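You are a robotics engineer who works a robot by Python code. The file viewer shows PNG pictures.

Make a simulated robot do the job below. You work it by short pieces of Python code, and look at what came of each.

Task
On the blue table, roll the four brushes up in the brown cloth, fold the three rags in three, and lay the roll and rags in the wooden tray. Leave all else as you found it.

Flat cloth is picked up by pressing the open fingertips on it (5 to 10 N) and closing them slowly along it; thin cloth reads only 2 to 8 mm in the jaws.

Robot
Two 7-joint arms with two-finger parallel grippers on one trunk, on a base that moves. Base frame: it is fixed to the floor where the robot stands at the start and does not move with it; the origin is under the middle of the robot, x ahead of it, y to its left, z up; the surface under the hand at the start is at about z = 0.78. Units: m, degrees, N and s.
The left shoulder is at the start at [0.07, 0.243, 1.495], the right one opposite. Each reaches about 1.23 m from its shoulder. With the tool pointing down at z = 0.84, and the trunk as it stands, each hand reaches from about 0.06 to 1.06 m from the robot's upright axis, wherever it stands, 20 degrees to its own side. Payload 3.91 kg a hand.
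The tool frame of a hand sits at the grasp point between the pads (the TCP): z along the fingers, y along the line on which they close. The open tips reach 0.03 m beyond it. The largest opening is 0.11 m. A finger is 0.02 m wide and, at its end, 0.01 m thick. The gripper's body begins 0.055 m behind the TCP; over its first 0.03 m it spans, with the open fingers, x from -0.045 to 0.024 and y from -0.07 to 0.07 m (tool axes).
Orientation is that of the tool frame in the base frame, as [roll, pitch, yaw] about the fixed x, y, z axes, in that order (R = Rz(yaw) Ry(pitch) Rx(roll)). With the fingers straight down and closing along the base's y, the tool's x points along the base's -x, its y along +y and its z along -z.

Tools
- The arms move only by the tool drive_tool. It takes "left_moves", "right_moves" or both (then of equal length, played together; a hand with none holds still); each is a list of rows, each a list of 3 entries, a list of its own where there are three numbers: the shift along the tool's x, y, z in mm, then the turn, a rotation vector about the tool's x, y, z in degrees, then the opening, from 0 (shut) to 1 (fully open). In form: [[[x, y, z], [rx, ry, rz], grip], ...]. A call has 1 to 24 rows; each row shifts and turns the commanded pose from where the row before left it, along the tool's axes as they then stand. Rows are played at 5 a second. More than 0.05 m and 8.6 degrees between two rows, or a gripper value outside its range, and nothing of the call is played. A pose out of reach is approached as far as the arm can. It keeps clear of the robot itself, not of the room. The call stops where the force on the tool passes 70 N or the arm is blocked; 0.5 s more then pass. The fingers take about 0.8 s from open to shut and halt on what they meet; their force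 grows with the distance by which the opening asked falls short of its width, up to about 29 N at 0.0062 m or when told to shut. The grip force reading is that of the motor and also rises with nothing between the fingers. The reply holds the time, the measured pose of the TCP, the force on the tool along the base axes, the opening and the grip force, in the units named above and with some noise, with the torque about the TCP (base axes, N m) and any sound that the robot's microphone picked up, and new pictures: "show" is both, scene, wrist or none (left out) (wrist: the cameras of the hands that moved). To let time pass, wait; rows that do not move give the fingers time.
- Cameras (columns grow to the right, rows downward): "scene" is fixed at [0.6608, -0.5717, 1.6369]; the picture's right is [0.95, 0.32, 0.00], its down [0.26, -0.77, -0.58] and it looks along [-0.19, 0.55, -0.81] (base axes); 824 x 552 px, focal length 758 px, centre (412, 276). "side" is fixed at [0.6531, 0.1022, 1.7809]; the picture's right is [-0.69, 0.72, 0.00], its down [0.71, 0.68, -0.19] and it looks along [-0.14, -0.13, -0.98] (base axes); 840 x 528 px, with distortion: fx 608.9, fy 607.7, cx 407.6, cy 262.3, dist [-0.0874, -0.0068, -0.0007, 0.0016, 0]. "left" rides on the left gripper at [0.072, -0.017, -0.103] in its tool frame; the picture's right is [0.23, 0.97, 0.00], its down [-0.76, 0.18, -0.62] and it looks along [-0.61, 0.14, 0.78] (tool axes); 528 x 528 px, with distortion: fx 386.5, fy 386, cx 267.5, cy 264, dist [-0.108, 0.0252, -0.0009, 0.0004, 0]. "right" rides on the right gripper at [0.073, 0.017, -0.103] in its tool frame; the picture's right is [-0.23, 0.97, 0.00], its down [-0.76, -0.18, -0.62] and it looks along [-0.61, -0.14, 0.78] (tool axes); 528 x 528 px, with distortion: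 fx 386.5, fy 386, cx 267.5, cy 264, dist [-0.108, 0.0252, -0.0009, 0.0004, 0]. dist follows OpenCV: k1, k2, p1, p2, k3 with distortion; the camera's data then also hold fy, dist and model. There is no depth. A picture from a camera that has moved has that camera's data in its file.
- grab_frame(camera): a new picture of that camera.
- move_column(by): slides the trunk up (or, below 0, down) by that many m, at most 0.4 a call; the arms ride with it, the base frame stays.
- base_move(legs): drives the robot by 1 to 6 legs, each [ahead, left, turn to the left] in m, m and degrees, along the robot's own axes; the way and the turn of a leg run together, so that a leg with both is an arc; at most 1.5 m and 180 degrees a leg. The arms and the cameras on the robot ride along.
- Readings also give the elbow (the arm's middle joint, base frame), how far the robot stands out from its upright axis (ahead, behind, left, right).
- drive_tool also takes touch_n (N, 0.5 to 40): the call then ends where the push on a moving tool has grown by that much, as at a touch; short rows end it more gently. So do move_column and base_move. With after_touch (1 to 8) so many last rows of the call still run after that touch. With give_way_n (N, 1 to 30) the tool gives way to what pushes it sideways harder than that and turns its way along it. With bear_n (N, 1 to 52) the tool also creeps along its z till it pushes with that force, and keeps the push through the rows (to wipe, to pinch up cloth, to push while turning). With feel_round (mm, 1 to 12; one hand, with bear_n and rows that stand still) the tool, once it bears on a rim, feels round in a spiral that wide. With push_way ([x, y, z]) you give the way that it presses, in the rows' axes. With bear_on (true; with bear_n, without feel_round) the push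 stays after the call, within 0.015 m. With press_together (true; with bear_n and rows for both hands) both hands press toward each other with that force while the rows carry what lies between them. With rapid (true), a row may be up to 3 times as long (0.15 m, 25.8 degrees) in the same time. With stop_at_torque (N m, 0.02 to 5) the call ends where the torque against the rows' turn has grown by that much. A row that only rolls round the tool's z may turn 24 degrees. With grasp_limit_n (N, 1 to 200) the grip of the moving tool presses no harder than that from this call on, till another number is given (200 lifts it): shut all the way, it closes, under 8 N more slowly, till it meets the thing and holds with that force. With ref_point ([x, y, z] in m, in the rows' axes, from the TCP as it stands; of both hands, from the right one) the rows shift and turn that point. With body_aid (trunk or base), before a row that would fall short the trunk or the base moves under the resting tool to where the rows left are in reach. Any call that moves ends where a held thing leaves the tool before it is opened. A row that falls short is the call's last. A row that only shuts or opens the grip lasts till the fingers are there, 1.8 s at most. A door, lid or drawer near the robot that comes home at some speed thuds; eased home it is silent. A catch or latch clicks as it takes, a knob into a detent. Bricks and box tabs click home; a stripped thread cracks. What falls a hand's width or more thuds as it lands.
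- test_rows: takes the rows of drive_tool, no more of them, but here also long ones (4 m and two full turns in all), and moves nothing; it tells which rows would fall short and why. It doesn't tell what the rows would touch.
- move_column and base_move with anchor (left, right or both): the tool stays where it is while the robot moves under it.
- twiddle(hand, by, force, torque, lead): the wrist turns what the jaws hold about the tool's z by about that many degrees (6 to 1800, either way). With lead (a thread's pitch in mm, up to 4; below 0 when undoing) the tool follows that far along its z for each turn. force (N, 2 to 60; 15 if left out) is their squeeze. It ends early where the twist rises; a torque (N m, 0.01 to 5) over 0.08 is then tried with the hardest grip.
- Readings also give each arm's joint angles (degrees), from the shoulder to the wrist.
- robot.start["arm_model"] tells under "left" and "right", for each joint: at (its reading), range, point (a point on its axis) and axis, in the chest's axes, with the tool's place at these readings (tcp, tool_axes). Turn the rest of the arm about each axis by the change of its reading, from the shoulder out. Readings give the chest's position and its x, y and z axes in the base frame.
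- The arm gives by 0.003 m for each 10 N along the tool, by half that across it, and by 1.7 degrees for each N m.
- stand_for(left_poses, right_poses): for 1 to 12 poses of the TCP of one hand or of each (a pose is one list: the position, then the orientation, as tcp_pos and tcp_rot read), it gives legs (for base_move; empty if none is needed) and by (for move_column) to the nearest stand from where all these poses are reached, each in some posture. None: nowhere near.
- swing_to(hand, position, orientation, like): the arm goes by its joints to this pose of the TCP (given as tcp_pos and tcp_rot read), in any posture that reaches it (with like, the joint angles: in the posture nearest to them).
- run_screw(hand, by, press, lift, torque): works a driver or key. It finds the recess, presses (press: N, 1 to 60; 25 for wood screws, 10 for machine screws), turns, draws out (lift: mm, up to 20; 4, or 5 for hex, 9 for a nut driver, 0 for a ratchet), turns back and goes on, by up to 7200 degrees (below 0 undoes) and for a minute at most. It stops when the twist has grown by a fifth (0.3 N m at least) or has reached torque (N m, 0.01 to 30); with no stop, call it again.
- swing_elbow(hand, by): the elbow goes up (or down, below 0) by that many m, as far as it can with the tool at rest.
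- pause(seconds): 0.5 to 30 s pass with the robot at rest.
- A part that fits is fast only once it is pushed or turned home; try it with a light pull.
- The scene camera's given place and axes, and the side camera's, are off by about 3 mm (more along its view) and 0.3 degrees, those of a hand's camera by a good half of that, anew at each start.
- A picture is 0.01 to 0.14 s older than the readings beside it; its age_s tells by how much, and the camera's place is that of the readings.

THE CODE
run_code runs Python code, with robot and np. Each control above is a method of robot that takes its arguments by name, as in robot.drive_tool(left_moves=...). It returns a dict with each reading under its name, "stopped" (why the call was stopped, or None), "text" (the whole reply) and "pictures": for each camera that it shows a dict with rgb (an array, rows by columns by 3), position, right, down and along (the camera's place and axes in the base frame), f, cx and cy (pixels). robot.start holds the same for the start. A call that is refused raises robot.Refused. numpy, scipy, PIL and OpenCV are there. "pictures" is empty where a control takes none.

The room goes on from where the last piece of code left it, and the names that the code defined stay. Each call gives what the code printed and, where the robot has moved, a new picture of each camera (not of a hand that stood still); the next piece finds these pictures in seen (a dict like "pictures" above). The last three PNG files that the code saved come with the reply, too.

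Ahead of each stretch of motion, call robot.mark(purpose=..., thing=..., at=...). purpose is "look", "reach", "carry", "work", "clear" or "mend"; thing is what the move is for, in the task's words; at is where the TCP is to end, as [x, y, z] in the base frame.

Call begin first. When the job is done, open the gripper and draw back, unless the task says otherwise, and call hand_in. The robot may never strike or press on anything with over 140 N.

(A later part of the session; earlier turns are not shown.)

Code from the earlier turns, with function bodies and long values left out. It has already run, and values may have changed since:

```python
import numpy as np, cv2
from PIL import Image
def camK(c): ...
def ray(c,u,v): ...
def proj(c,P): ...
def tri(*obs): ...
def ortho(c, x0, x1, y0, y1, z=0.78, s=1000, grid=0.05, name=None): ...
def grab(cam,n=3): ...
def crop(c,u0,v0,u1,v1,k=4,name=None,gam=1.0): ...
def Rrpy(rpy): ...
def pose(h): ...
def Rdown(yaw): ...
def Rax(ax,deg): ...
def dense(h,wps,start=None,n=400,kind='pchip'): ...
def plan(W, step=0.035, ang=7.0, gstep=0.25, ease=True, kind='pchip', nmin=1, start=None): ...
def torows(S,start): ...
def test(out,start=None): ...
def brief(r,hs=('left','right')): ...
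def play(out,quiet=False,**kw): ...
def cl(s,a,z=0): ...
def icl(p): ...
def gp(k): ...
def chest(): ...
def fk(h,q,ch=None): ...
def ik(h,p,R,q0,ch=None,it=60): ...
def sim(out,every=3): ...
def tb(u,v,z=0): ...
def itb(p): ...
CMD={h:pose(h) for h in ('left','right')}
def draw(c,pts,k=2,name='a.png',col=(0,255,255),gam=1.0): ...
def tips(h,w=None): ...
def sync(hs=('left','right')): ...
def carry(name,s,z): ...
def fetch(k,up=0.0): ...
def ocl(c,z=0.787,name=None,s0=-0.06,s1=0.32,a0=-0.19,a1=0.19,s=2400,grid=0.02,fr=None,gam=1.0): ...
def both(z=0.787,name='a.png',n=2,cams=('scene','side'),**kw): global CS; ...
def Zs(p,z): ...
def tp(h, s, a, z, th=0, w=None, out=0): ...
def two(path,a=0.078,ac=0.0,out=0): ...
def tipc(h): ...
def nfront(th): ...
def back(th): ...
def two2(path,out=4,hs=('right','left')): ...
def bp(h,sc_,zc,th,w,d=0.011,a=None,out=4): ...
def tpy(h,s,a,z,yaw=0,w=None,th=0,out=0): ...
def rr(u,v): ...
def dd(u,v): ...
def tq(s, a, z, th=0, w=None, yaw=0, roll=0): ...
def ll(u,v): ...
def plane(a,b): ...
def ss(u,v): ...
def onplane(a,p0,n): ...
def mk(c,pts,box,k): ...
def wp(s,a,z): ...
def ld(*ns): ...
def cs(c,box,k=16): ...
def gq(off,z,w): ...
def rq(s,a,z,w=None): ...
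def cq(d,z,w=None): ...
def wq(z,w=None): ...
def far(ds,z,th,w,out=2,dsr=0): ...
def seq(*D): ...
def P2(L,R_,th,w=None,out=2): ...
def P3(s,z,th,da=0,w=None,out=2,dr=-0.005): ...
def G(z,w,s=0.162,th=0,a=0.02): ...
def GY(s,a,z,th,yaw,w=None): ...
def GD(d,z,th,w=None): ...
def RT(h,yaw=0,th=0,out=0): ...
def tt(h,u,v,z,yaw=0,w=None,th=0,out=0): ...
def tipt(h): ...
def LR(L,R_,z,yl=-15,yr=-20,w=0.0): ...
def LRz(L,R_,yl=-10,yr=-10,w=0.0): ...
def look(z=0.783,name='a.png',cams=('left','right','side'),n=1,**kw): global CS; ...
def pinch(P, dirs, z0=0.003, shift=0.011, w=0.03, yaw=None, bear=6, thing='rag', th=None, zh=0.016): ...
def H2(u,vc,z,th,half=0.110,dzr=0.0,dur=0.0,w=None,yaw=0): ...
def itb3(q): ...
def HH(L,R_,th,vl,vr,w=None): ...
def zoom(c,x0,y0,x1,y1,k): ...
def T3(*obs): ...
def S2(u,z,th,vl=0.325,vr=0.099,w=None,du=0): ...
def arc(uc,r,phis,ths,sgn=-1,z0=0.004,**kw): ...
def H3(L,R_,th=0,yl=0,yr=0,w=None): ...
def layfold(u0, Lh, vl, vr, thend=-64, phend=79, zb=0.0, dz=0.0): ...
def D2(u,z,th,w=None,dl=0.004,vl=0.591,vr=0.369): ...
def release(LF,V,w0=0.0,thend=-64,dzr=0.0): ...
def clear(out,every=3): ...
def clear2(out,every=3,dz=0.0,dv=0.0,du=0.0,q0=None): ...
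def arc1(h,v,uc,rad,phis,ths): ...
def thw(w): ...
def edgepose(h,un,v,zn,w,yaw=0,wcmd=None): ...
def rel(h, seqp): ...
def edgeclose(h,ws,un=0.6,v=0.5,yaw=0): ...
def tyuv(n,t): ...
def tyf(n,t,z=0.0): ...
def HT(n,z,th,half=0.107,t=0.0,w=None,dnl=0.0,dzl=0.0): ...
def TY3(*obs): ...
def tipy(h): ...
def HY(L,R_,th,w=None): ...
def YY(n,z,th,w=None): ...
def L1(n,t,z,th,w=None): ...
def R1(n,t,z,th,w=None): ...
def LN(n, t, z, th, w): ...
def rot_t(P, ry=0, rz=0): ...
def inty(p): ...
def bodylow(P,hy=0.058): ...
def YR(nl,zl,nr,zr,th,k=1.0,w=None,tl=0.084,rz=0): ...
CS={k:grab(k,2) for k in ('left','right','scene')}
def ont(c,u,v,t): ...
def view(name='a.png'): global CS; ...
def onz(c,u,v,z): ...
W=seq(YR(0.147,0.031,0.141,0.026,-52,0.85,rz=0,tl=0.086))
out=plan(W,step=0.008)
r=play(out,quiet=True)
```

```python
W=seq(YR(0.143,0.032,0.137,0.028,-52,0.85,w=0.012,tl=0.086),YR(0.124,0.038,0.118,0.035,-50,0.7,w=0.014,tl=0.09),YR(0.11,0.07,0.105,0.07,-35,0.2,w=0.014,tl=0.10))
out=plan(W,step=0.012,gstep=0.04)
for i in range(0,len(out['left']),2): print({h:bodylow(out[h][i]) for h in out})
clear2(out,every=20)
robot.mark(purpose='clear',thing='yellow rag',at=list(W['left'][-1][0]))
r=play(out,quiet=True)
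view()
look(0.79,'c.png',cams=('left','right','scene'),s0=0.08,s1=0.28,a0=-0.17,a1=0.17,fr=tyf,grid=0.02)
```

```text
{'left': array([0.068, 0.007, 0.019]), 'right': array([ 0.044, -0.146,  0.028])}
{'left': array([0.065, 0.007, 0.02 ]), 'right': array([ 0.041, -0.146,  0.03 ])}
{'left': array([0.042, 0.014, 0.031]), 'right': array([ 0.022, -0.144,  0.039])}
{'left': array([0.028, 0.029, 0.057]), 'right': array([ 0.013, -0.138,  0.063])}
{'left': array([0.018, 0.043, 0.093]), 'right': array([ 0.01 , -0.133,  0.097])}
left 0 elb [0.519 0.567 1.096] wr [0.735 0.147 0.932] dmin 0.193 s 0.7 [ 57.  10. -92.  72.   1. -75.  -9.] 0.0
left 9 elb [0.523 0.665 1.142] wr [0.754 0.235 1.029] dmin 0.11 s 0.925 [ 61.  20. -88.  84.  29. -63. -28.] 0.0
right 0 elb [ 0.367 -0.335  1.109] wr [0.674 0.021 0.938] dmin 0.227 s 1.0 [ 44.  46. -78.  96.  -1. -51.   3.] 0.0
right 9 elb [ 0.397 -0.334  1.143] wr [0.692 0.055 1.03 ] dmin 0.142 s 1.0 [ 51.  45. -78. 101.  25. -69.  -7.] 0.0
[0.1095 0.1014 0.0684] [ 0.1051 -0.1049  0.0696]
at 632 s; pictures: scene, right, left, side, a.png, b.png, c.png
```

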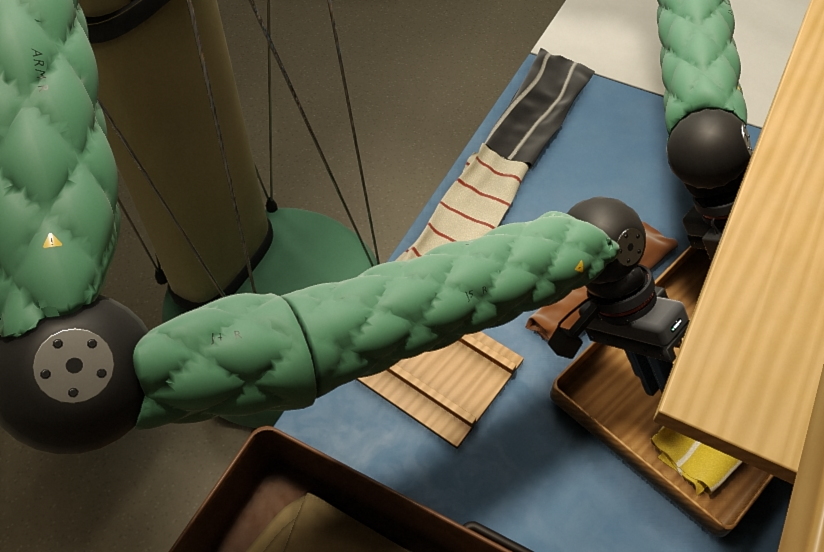

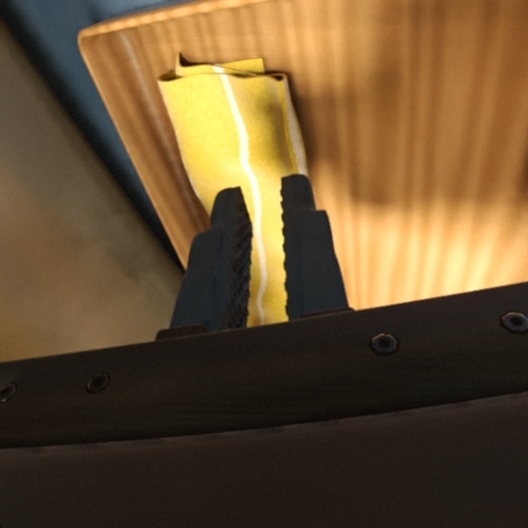

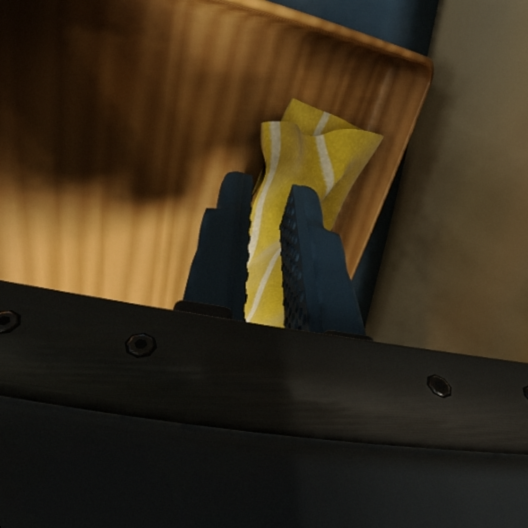

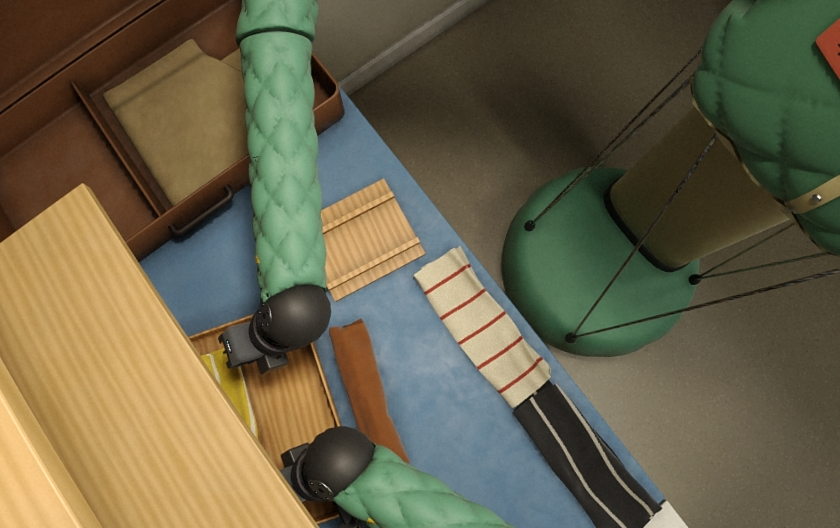

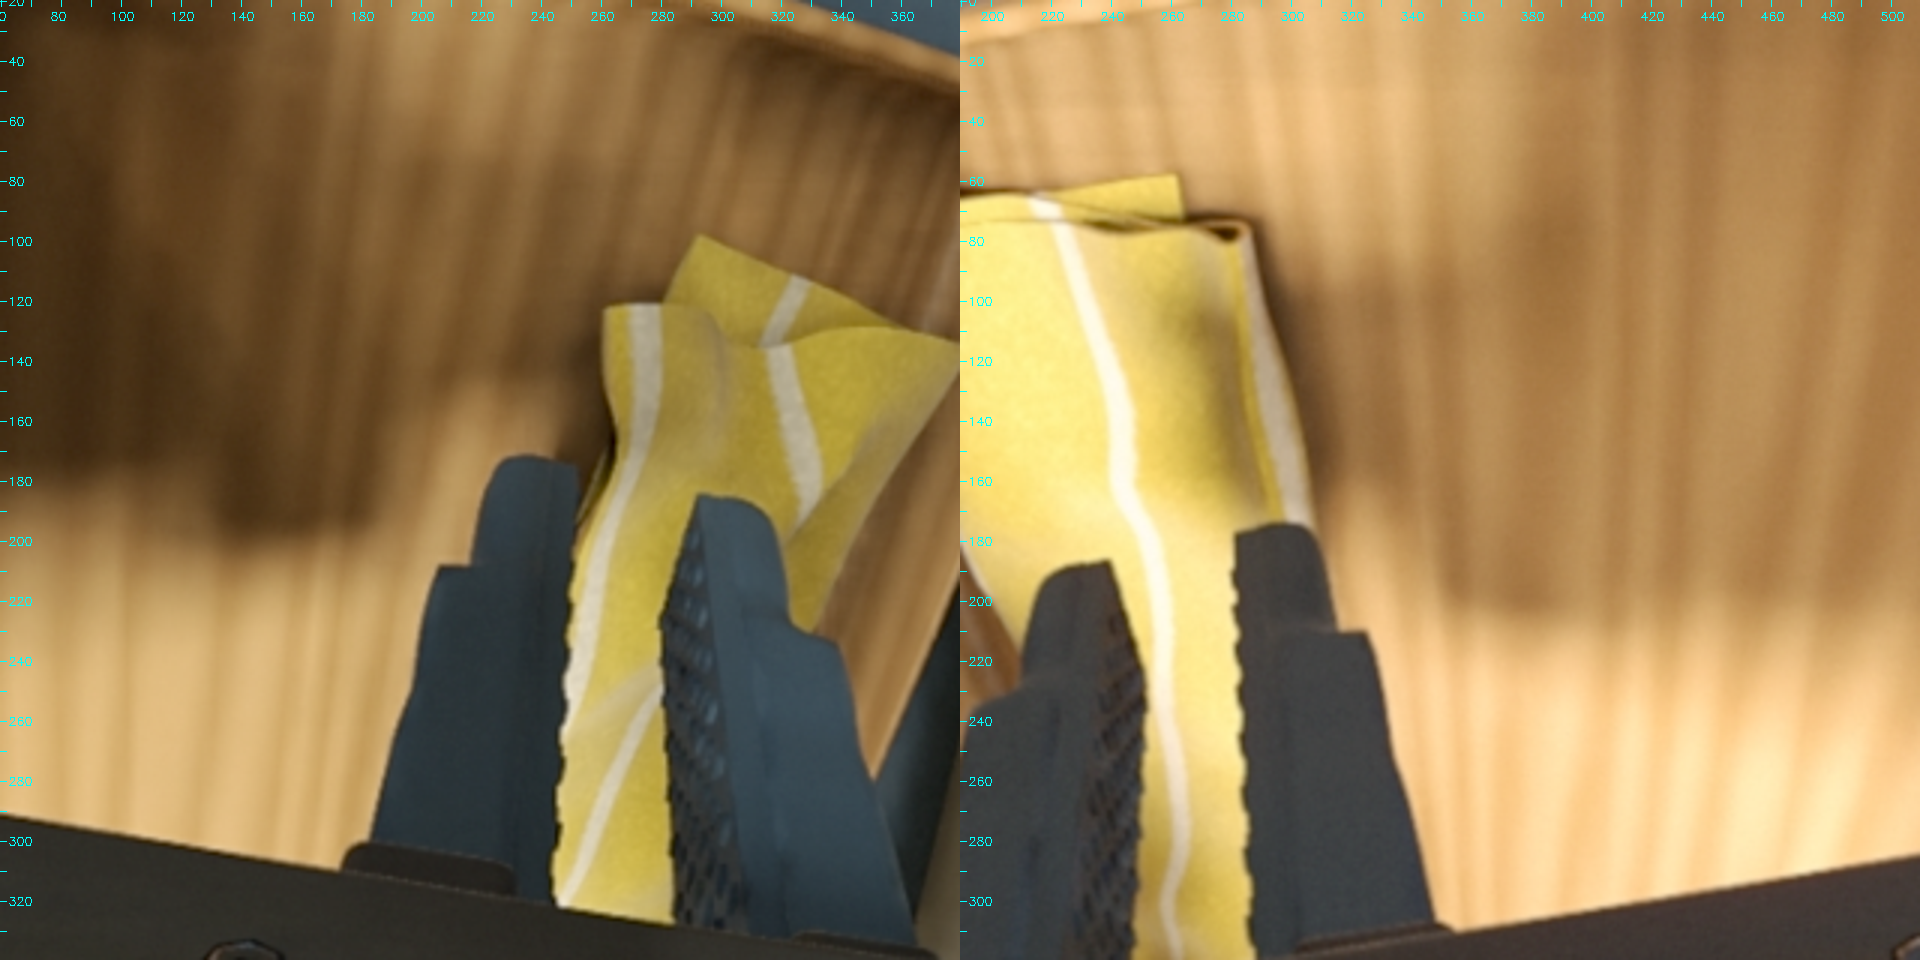

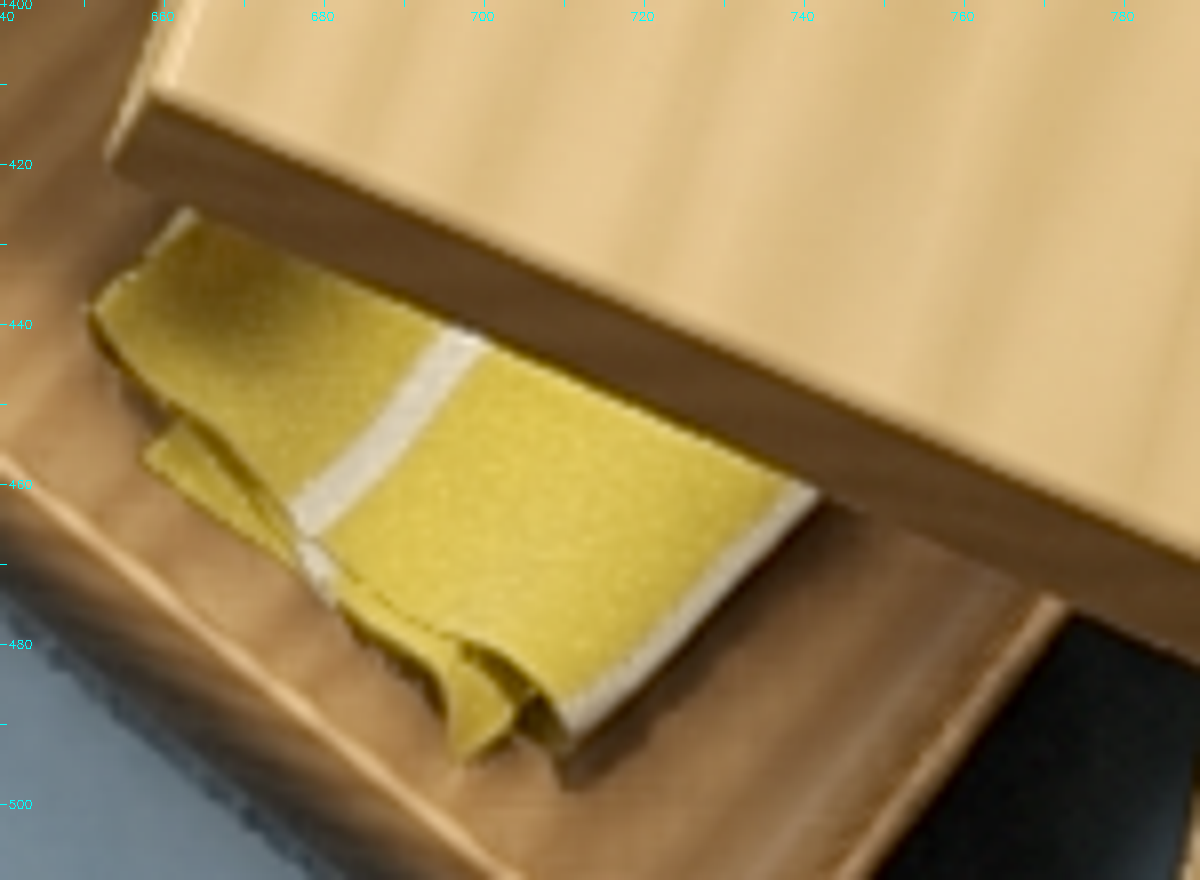

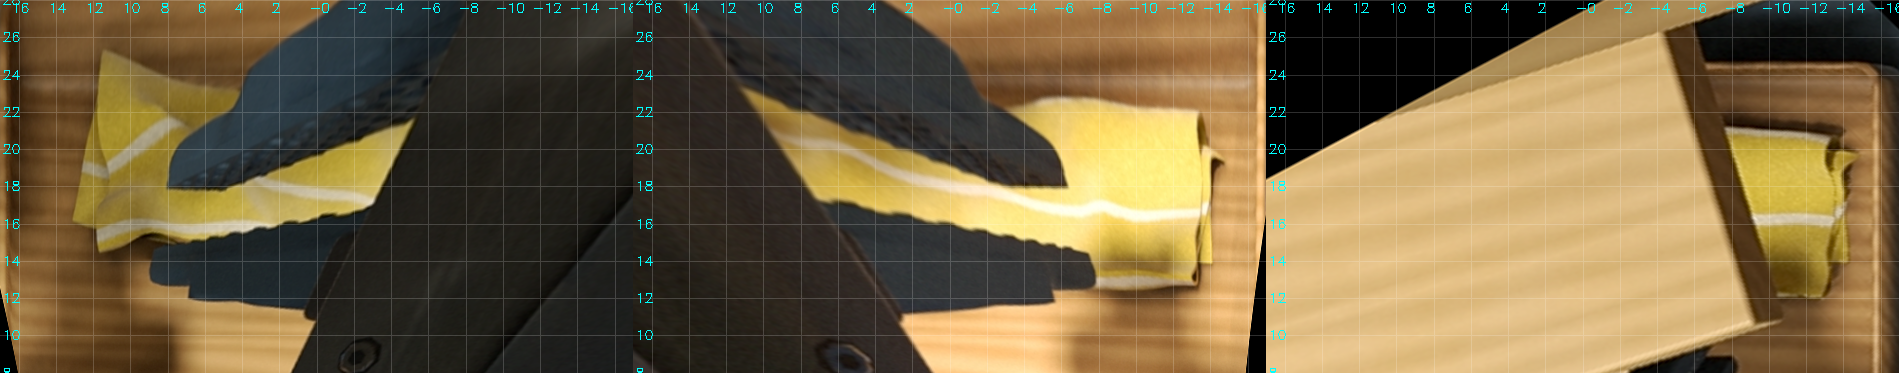

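```python
CL0=CS['left']; CR0=CS['right']
W=seq(HY((0.155,0.100,0.058),(0.14,-0.102,0.055),-18,w=0.04),HY((0.186,0.098,0.038),(0.166,-0.10,0.034),-4,w=0.05))
out=plan(W,step=0.018)
clear2(out,every=2)
```

```text
left 0 elb [0.527 0.658 1.143] wr [0.773 0.236 1.035] dmin 0.098 s 0.9 [ 61.  19. -87.  82.  34. -63. -32.] 0.0
left 2 elb [0.545 0.62  1.157] wr [0.84  0.231 1.046] dmin 0.065 s 0.75 [ 63.  15. -86.  71.  51. -64. -45.] 0.0
left 4 elb [0.56  0.558 1.166] wr [0.904 0.215 1.045] dmin 0.046 s 0.625 [ 65.   9. -84.  57.  63. -69. -57.] 0.0
left 6 elb [0.565 0.506 1.171] wr [0.939 0.201 1.037] dmin 0.041 s 0.55 [ 65.   3. -84.  46.  67. -72. -64.] 0.0
right 0 elb [ 0.405 -0.329  1.147] wr [0.708 0.053 1.034] dmin 0.128 s 1.0 [ 52.  45. -78. 100.  29. -69.  -9.] 0.0
right 2 elb [ 0.429 -0.309  1.154] wr [0.767 0.043 1.043] dmin 0.093 s 0.975 [ 55.  42. -78.  92.  43. -72. -17.] 0.0
right 4 elb [ 0.453 -0.284  1.155] wr [0.827 0.029 1.041] dmin 0.078 s 0.825 [ 56.  39. -77.  83.  56. -74. -27.] 0.0
right 6 elb [ 0.465 -0.265  1.152] wr [0.86  0.018 1.033] dmin 0.076 s 0.75 [ 57.  36. -76.  76.  62. -76. -32.] 0.0
at 632 s; pictures: none, as the robot has not moved
```

```python
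def HY2(L,R_,thl,thr,w=None): return {'left':L1(*L,thl,w),'right':R1(*R_,thr,w)}
W=seq(HY2((0.145,0.098,0.058),(0.14,-0.100,0.055),-32,-28,w=0.004),HY2((0.166,0.092,0.036),(0.16,-0.098,0.030),-30,-22,w=0.0))
out=plan(W,step=0.018)
clear2(out,every=2)
```

```text
left 0 elb [0.523 0.663 1.139] wr [0.766 0.24  1.03 ] dmin 0.104 s 0.9 [ 60.  20. -87.  83.  31. -61. -31.] 0.0
left 2 elb [0.529 0.647 1.141] wr [0.803 0.244 1.025] dmin 0.095 s 0.8 [ 61.  18. -86.  77.  39. -56. -37.] 0.0
left 4 elb [0.535 0.621 1.138] wr [0.824 0.233 1.01 ] dmin 0.099 s 0.725 [ 61.  15. -86.  71.  41. -55. -40.] 0.0
left 5 elb [0.536 0.615 1.137] wr [0.827 0.23  1.007] dmin 0.101 s 0.725 [ 61.  15. -87.  70.  42. -55. -41.] 0.0
right 0 elb [ 0.404 -0.328  1.145] wr [0.706 0.055 1.031] dmin 0.132 s 1.0 [ 52.  45. -78. 100.  27. -69.  -8.] 0.0
right 2 elb [ 0.425 -0.309  1.146] wr [0.751 0.052 1.029] dmin 0.112 s 1.0 [ 53.  42. -78.  93.  34. -70. -13.] 0.0
right 4 elb [ 0.437 -0.293  1.143] wr [0.785 0.044 1.017] dmin 0.111 s 0.9 [ 54.  40. -78.  87.  41. -69. -18.] 0.0
right 5 elb [ 0.439 -0.29   1.142] wr [0.791 0.042 1.014] dmin 0.112 s 0.875 [ 54.  40. -78.  86.  42. -69. -19.] 0.0
at 632 s; pictures: none, as the robot has not moved
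```

```python
robot.mark(purpose='reach',thing='yellow rag',at=list(W['left'][-1][0]))
r=play(out,quiet=True)
view()
look(0.79,'c.png',cams=('left','right'),s0=0.08,s1=0.28,a0=-0.17,a1=0.17,fr=tyf,grid=0.02)
```

```text
[0.1655 0.0948 0.0339] [ 0.1596 -0.0987  0.0297]
at 633 s; pictures: scene, right, left, side, a.png, b.png, c.png
```

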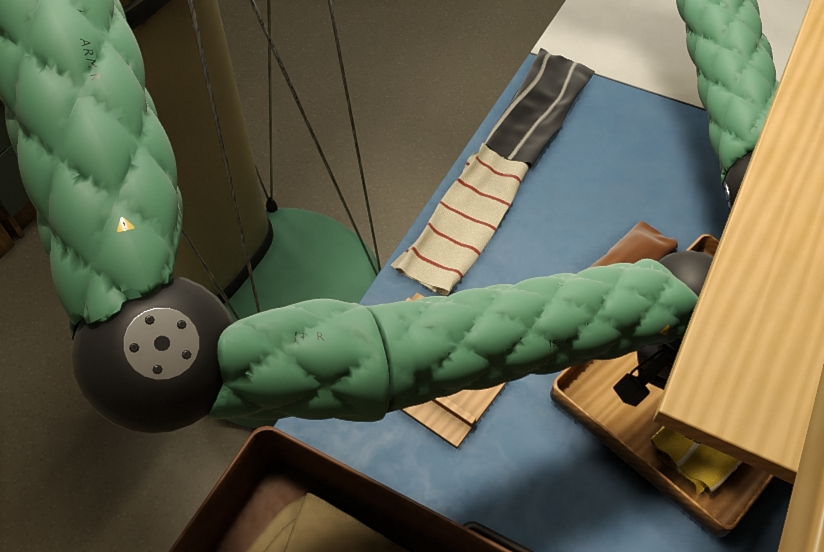

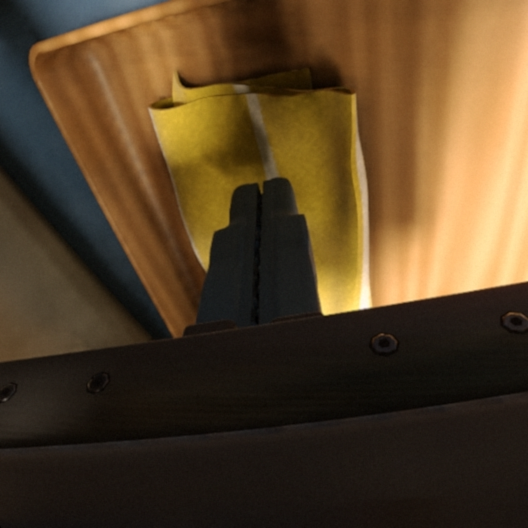

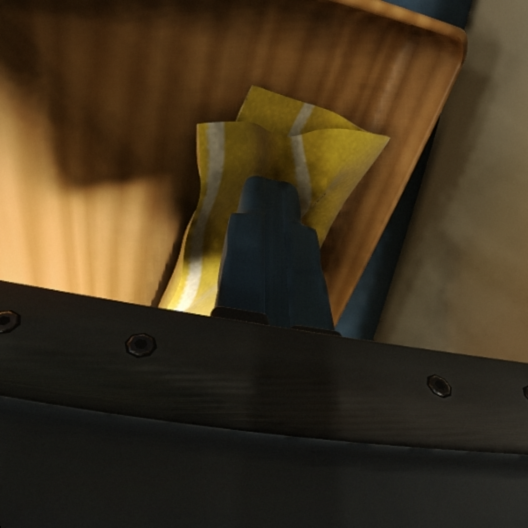

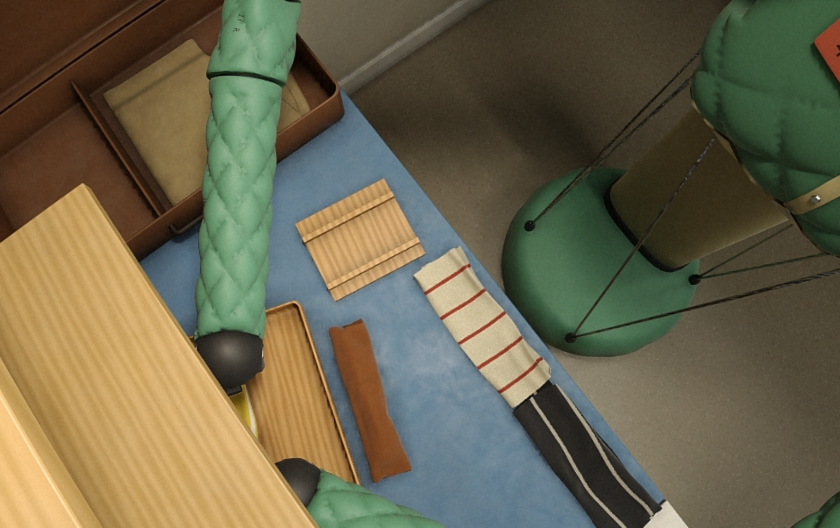

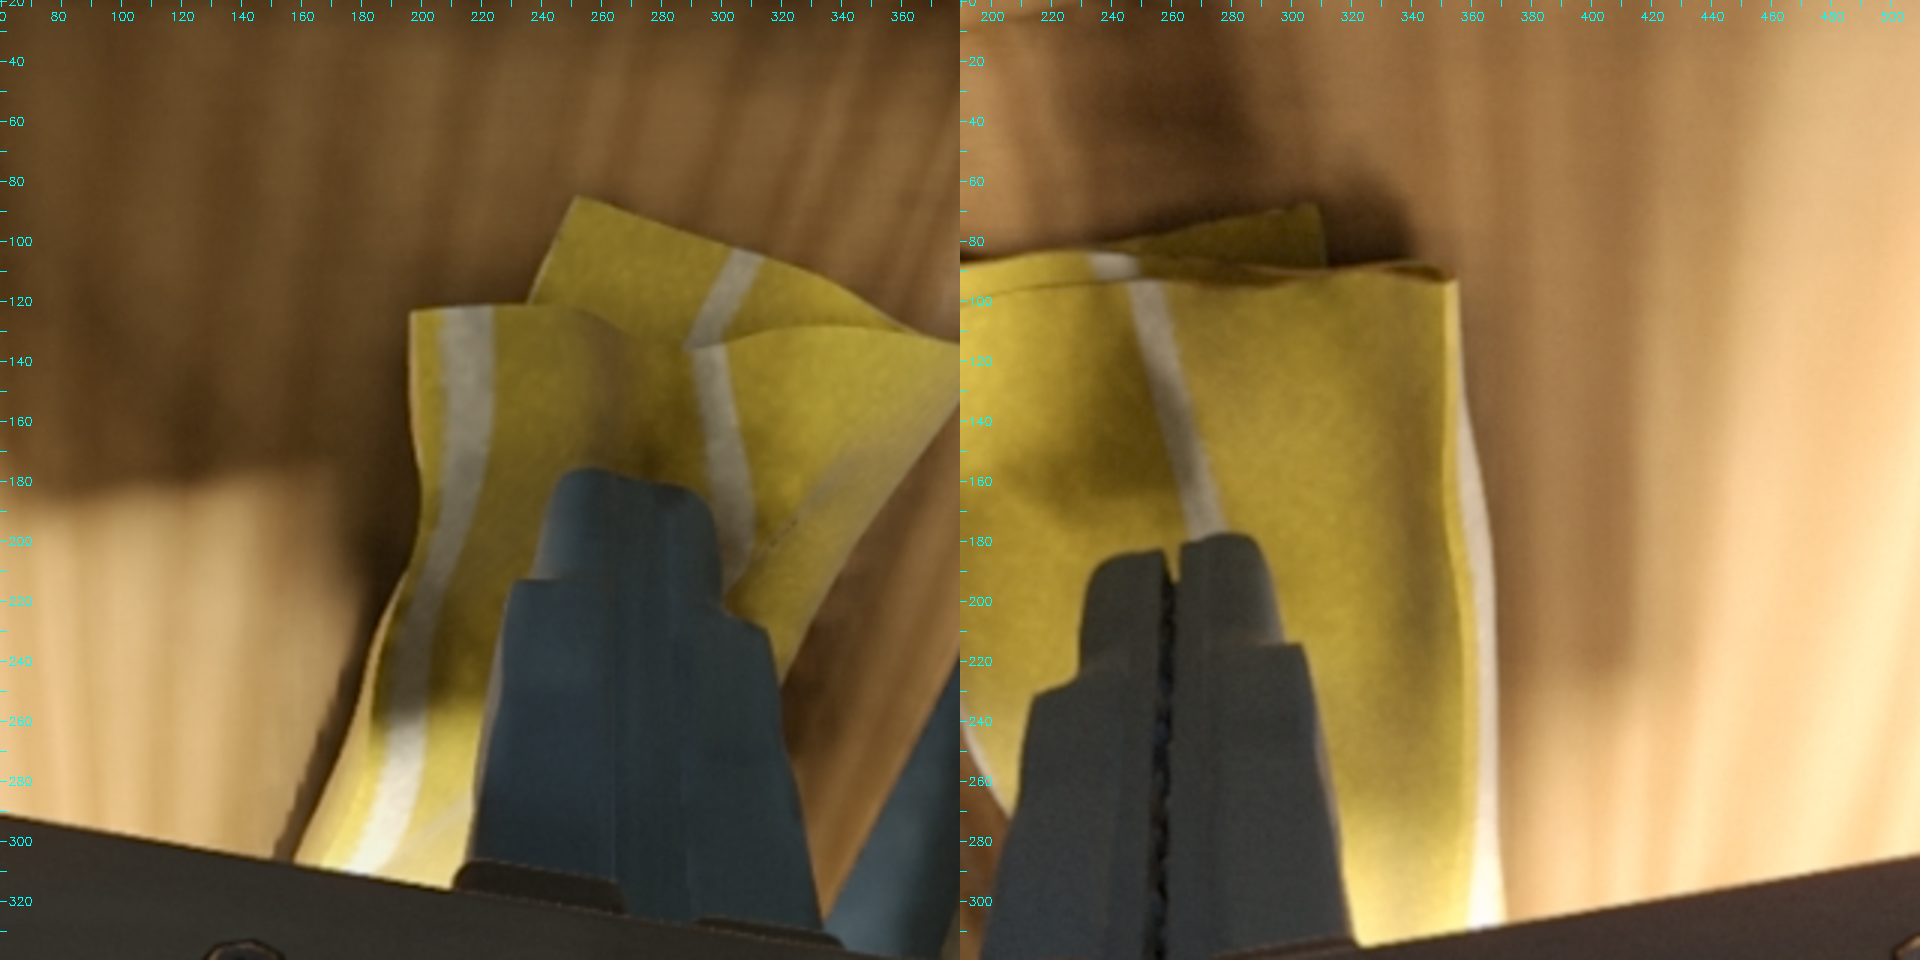

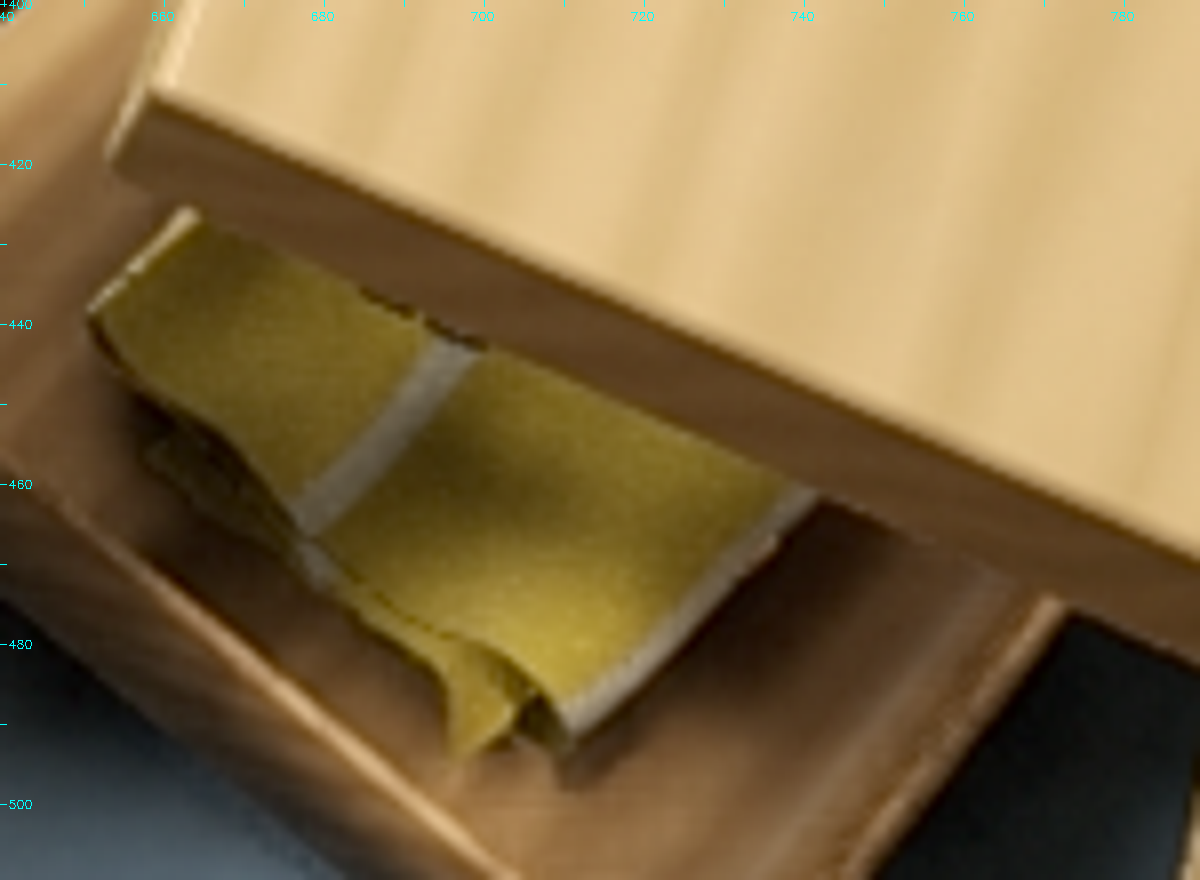

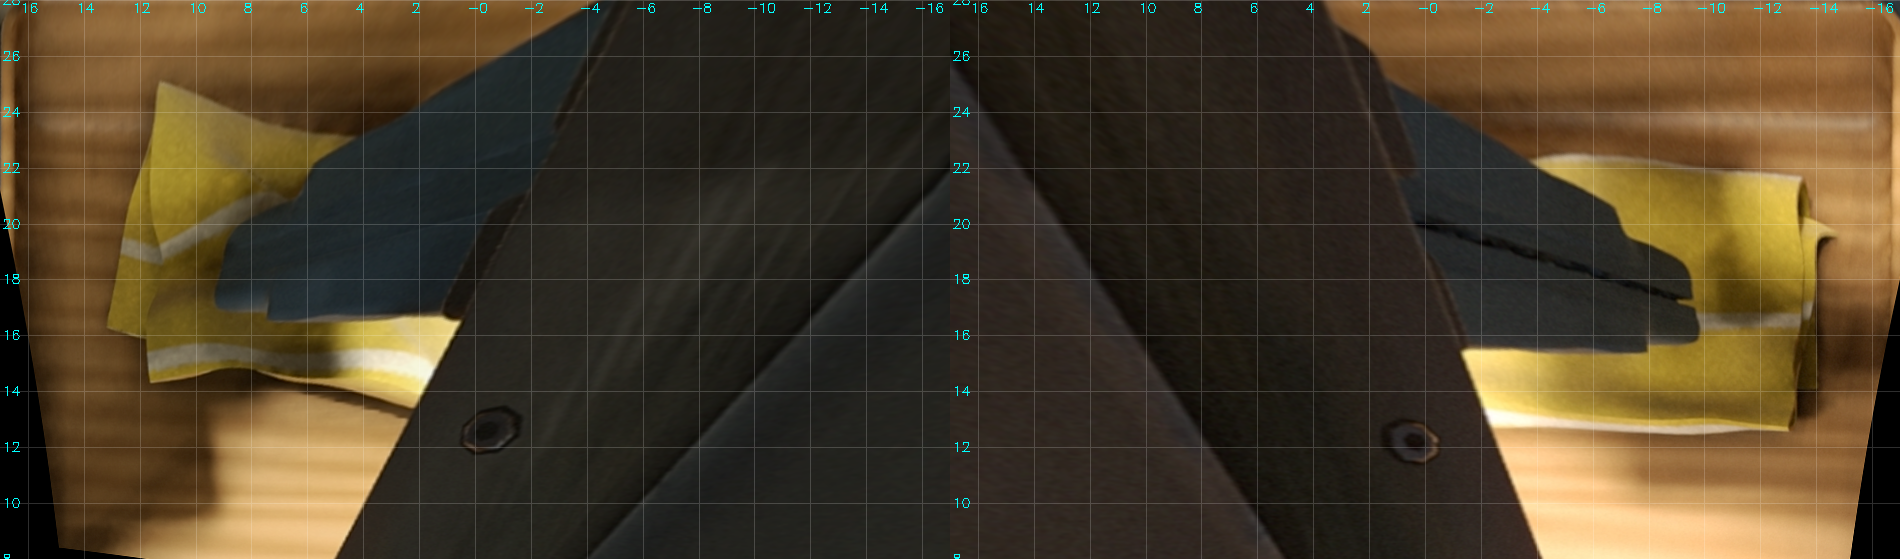

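```python
L=CS['left']
for nm,a,b in [('apex corner',(261,122),(197,123)),('stripe4 end',(275,121),(215,121)),('stripe3 end',(319,135),(296,135)),('crease corner',(383,135),(390,137)),('bottom corner',(292,98),(252,85)),('stripe1',(327,112),(309,103))]:
    print(nm,TY3((CL0,*a),(L,*b)))
print('R apex',TY3((CS['right'],355,94),(CS['scene'],651,438)),'R crease',TY3((CS['right'],149,108),(CS['scene'],711,490)))
```

```text
apex corner (array([0.1416, 0.1177, 0.0135]), [0.0, 0.0])
stripe4 end (array([0.1463, 0.1203, 0.0183]), [0.0003, 0.0003])
stripe3 end (array([0.1913, 0.1116, 0.0083]), [0.0001, 0.0001])
crease corner (array([0.2343, 0.1185, 0.0226]), [0.0002, 0.0002])
bottom corner (array([0.1667, 0.1299, 0.0039]), [0.0001, 0.0001])
stripe1 (array([0.1966, 0.1249, 0.0043]), [0.0001, 0.0001])
Traceback (most recent call last):
  File "code235", line 4, in <module>
    print('R apex',TY3((CS['right'],355,94),(CS['scene'],651,438)),'R crease',TY3((CS['right'],149,108),(CS['scene'],711,490)))
                                             ~~^^^^^^^^^
KeyError: 'scene'
at 633 s; pictures: none, as the robot has not moved
```

```python
W=seq(HY2((0.168,0.092,0.0175),(0.160,-0.098,0.0145),-30,-22,w=0.0))
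robot.mark(purpose='work',thing='yellow rag',at=list(W['left'][-1][0]))
r=play(plan(W,step=0.012),quiet=True)
sync()
N3=tyf(1,0,0)-tyf(0,0,0); T3v=tyf(0,1,0)-tyf(0,0,0)
d={'left':0.002*N3+0.010*T3v,'right':0.021*N3+0.003*T3v}
out={h:[(CMD[h][0]+d[h]*s,CMD[h][1],0.0) for s in (0,0,0.1,0.3,0.55,0.8,0.95,1.0)] for h in d}
r=play(out,bear_n=3)
print(tipy('left'),tipy('right'))
```

```text
err left [ 0.4 -1.4 -2.4] 0.1
  err right [ 0.9 -0.3 -2. ] 0.0
t 636.6 stopped: None
  left pos [0.9476, 0.0583, 0.8193] rot [149.9, 0.0, 63.4] F [-0.2, 0.5, 0.7] w 0.0 gf 14.0 elb [0.624, 0.528, 1.132] q [60.1, 15.3, -86.9, 69.6, 40.5, -53.4, -40.5]
  right pos [0.8713, -0.1265, 0.8195] rot [-158.0, -0.3, -116.6] F [-0.1, 0.1, 0.5] w 0.0004 gf 0.1 elb [0.391, -0.348, 1.141] q [54.2, 38.7, -78.1, 83.5, 41.7, -67.1, -20.1]
  > left joints allow a turn about the tool's z of: [160.0, -240.0]
  > right joints allow a turn about the tool's z of: [250.0, -180.0]
[0.1705 0.1034 0.0133] [ 0.1815 -0.0961  0.0117]
at 637 s; pictures: scene, right, left, side
```

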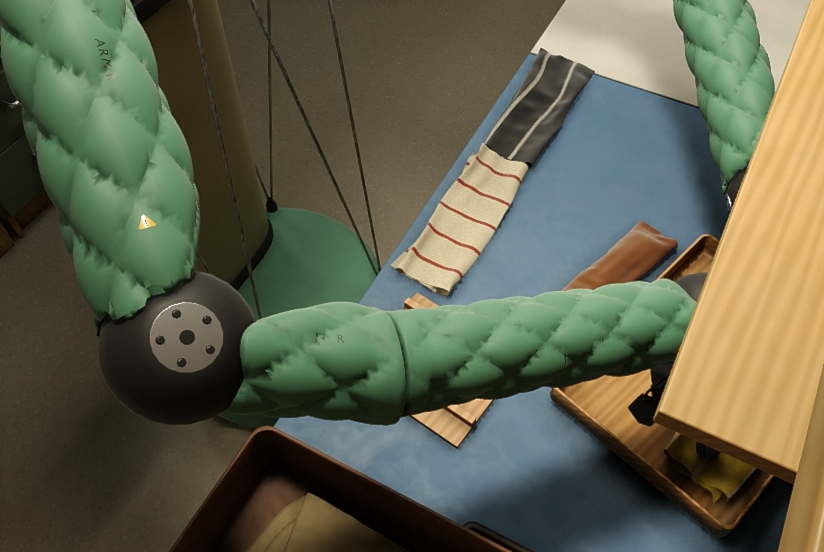

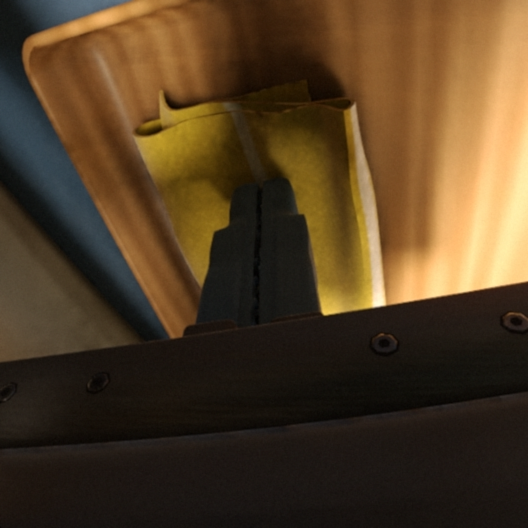

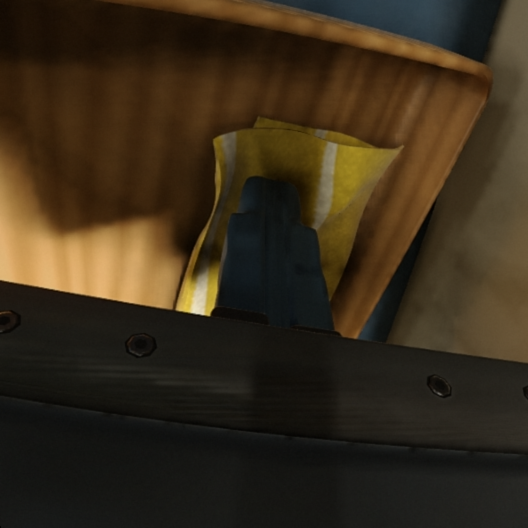

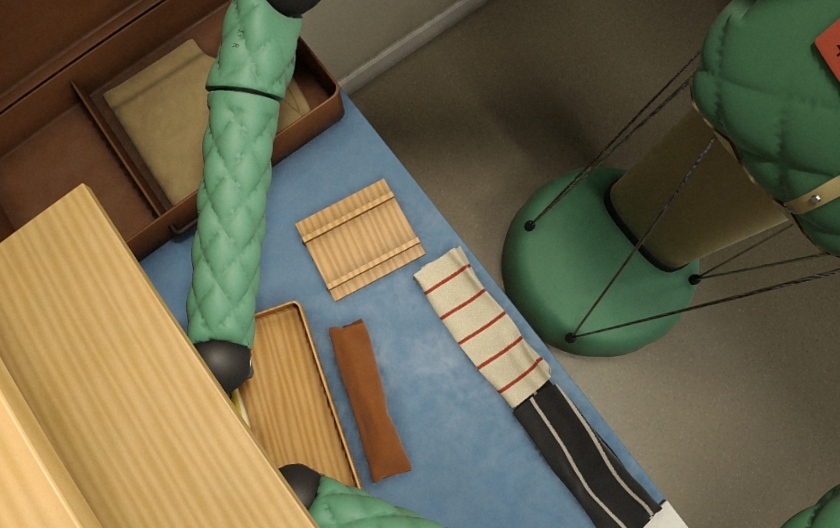

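```python
CS={k:grab(k,4) for k in ('side','scene')}
a=np.vstack([ocl(CS[k],z,s0=0.39,s1=0.56,a0=0.04,a1=0.64,s=3100,fr=tb,gam=0.8) for k,z in (('side',0.784),('scene',0.784))])
Image.fromarray(a).save('a.png')
print(r['text'][:1500])
```

```text
time: 636.6
left_tcp_pos: [0.9476, 0.0583, 0.8193]
left_tcp_rot: [149.9, 0.0, 63.4]
left_contact_force: [-0.2, 0.5, 0.7]
left_moment: [-0.06, 0.0, -0.05]
left_grip_width: 0.0
left_grasp_force: 14.0
left_joint angles: [60.1, 15.3, -86.9, 69.6, 40.5, -53.4, -40.5]
left_elbow: [0.624, 0.528, 1.132]
right_tcp_pos: [0.8713, -0.1265, 0.8195]
right_tcp_rot: [-158.0, -0.3, -116.6]
right_contact_force: [-0.1, 0.1, 0.5]
right_moment: [0.01, 0.04, -0.01]
right_grip_width: 0.0004
right_grasp_force: 0.1
right_joint angles: [54.2, 38.7, -78.1, 83.5, 41.7, -67.1, -20.1]
right_elbow: [0.391, -0.348, 1.141]
left joints allow a turn about the tool's z of: [160.0, -240.0]
right joints allow a turn about the tool's z of: [250.0, -180.0]
trunk travel left (down, up): [-0.841, 0.099]
robot x, y, heading: [0.046, 0.2639, -8.7]
stands out: [0.95, 0.27, 0.43, 0.65]
chest position: [0.0592, 0.2588, 1.3944]
chest axes: [[0.9882, -0.1529, -0.0109], [0.1529, 0.9882, 0.0019], [0.0104, -0.0036, 0.9999]]
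at 637 s; pictures: a.png
```

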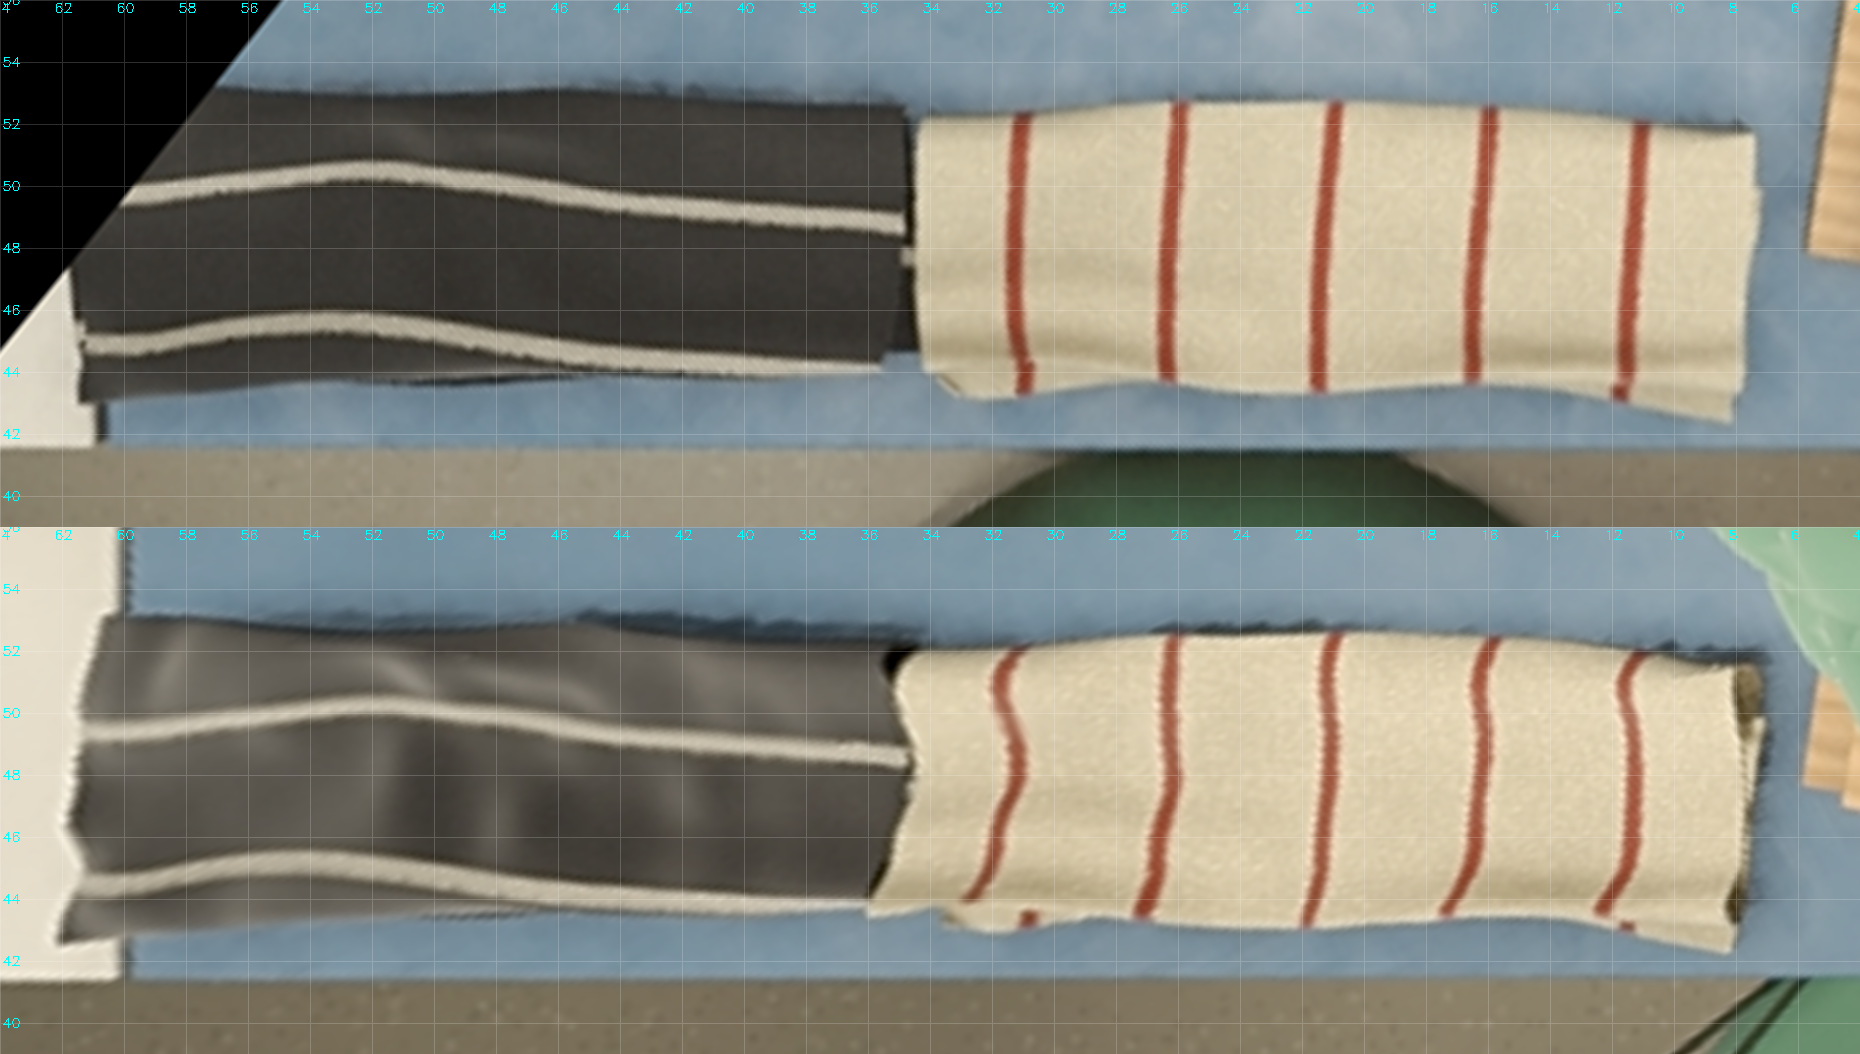

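```python
def UP(h,U,v,z,th,w,wc=None,yaw=0):
    # pose with the upper (far) finger's inner tip edge at (U,z)
    t=np.radians(-th)
    return tt(h,U-w/2*np.cos(t),v,z-w/2*np.sin(t),yaw=yaw,th=th,w=(w if wc is None else wc))
def UU(U,z,th,w,vl,vr,wc=None,dUl=0): return {'left':UP('left',U+dUl,vl,z,th,w,wc),'right':UP('right',U,vr,z,th,w,wc)}
vl,vr=0.318,0.103
W=seq(HY2((0.16,0.103,0.045),(0.17,-0.096,0.045),-32,-28,w=0.0),H3((0.70,0.26,0.10),(0.68,0.06,0.10),th=-40,w=0.03),UU(0.47,0.07,-48,0.08,vl,vr),UU(0.458,0.005,-48,0.08,vl,vr),UU(0.416,0.005,-75,0.04,vl,vr),UU(0.414,0.005,-75,0.004,vl,vr))
out=plan(W,step=0.045)
clear2(out,every=3)
rows={h+'_moves':torows([(p,R,w/0.11) for p,R,w in W[h]],CMD[h]) for h in W}
print(robot.test_rows(**rows)['text'])
```

```text
left 0 elb [0.534 0.624 1.135] wr [0.827 0.242 1.   ] dmin 0.106 s 0.725 [ 61.  16. -87.  70.  40. -54. -40.] 0.0
left 3 elb [0.513 0.684 1.133] wr [0.742 0.25  1.036] dmin 0.109 s 1.0 [ 59.  22. -86.  88.  30. -62. -26.] 0.0
left 6 elb [0.474 0.732 1.107] wr [0.61  0.253 1.049] dmin 0.196 s 1.0 [ 54.  28. -86. 106.  18. -78.  -8.] 0.0
left 9 elb [0.431 0.771 1.085] wr [0.486 0.275 1.04 ] dmin 0.315 s 1.0 [ 49.  32. -90. 119.   7. -86.  -1.] 0.0
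left 12 elb [0.376 0.802 1.056] wr [0.354 0.305 1.009] dmin 0.418 s 0.0 [ 43.  36. -97. 129.  -8. -92.   5.] 0.0
left 15 elb [0.337 0.811 1.031] wr [0.278 0.318 0.964] dmin 0.462 s 0.0 [  37.   37. -103.  129.  -18.  -94.    9.] 0.0
left 18 elb [0.315 0.799 1.008] wr [0.248 0.318 0.888] dmin 0.489 s 0.0 [  34.   36. -106.  122.  -29.  -92.   14.] 0.0
left 21 elb [0.302 0.78  0.987] wr [0.199 0.318 0.825] dmin 0.507 s 0.0 [  31.   33. -112.  116.  -53.  -99.   18.] 0.0
left 24 elb [0.306 0.784 0.991] wr [0.201 0.318 0.84 ] dmin 0.502 s 0.0 [  32.   34. -112.  118.  -53. -100.   17.] 0.0
right 0 elb [ 0.443 -0.286  1.142] wr [0.796 0.043 1.01 ] dmin 0.114 s 0.85 [ 54.  39. -78.  85.  38. -67. -18.] 0.0
right 3 elb [ 0.407 -0.333  1.154] wr [0.701 0.056 1.039] dmin 0.129 s 1.0 [ 53.  45. -80. 101.  27. -69. -11.] 0.0
right 6 elb [ 0.36  -0.377  1.163] wr [0.585 0.055 1.05 ] dmin 0.219 s 1.0 [ 50.  52. -83. 116.  19. -68. -11.] 0.0
right 9 elb [ 0.321 -0.393  1.148] wr [0.472 0.072 1.04 ] dmin 0.329 s 1.0 [ 44.  55. -85. 127.   6. -73.  -4.] 0.0
right 12 elb [ 0.281 -0.392  1.112] wr [0.35  0.093 1.008] dmin 0.455 s 1.0 [ 36.  54. -90. 134. -11. -80.   2.] 0.0
right 15 elb [ 0.251 -0.383  1.081] wr [0.278 0.103 0.964] dmin 0.534 s 0.575 [ 29.  53. -94. 133. -23. -83.   6.] 0.0
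right 18 elb [ 0.232 -0.369  1.054] wr [0.248 0.103 0.888] dmin 0.561 s 0.0 [ 25.  51. -97. 126. -34. -81.  12.] 0.0
right 21 elb [ 0.21  -0.354  1.029] wr [0.2   0.103 0.825] dmin 0.587 s 0.0 [  21.   48. -100.  120.  -61.  -87.   20.] 0.0
right 24 elb [ 0.211 -0.358  1.034] wr [0.201 0.103 0.84 ] dmin 0.585 s 0.0 [  21.   49. -100.  122.  -61.  -87.   19.] 0.0
every row is in reach
at 637 s; pictures: scene, side
```

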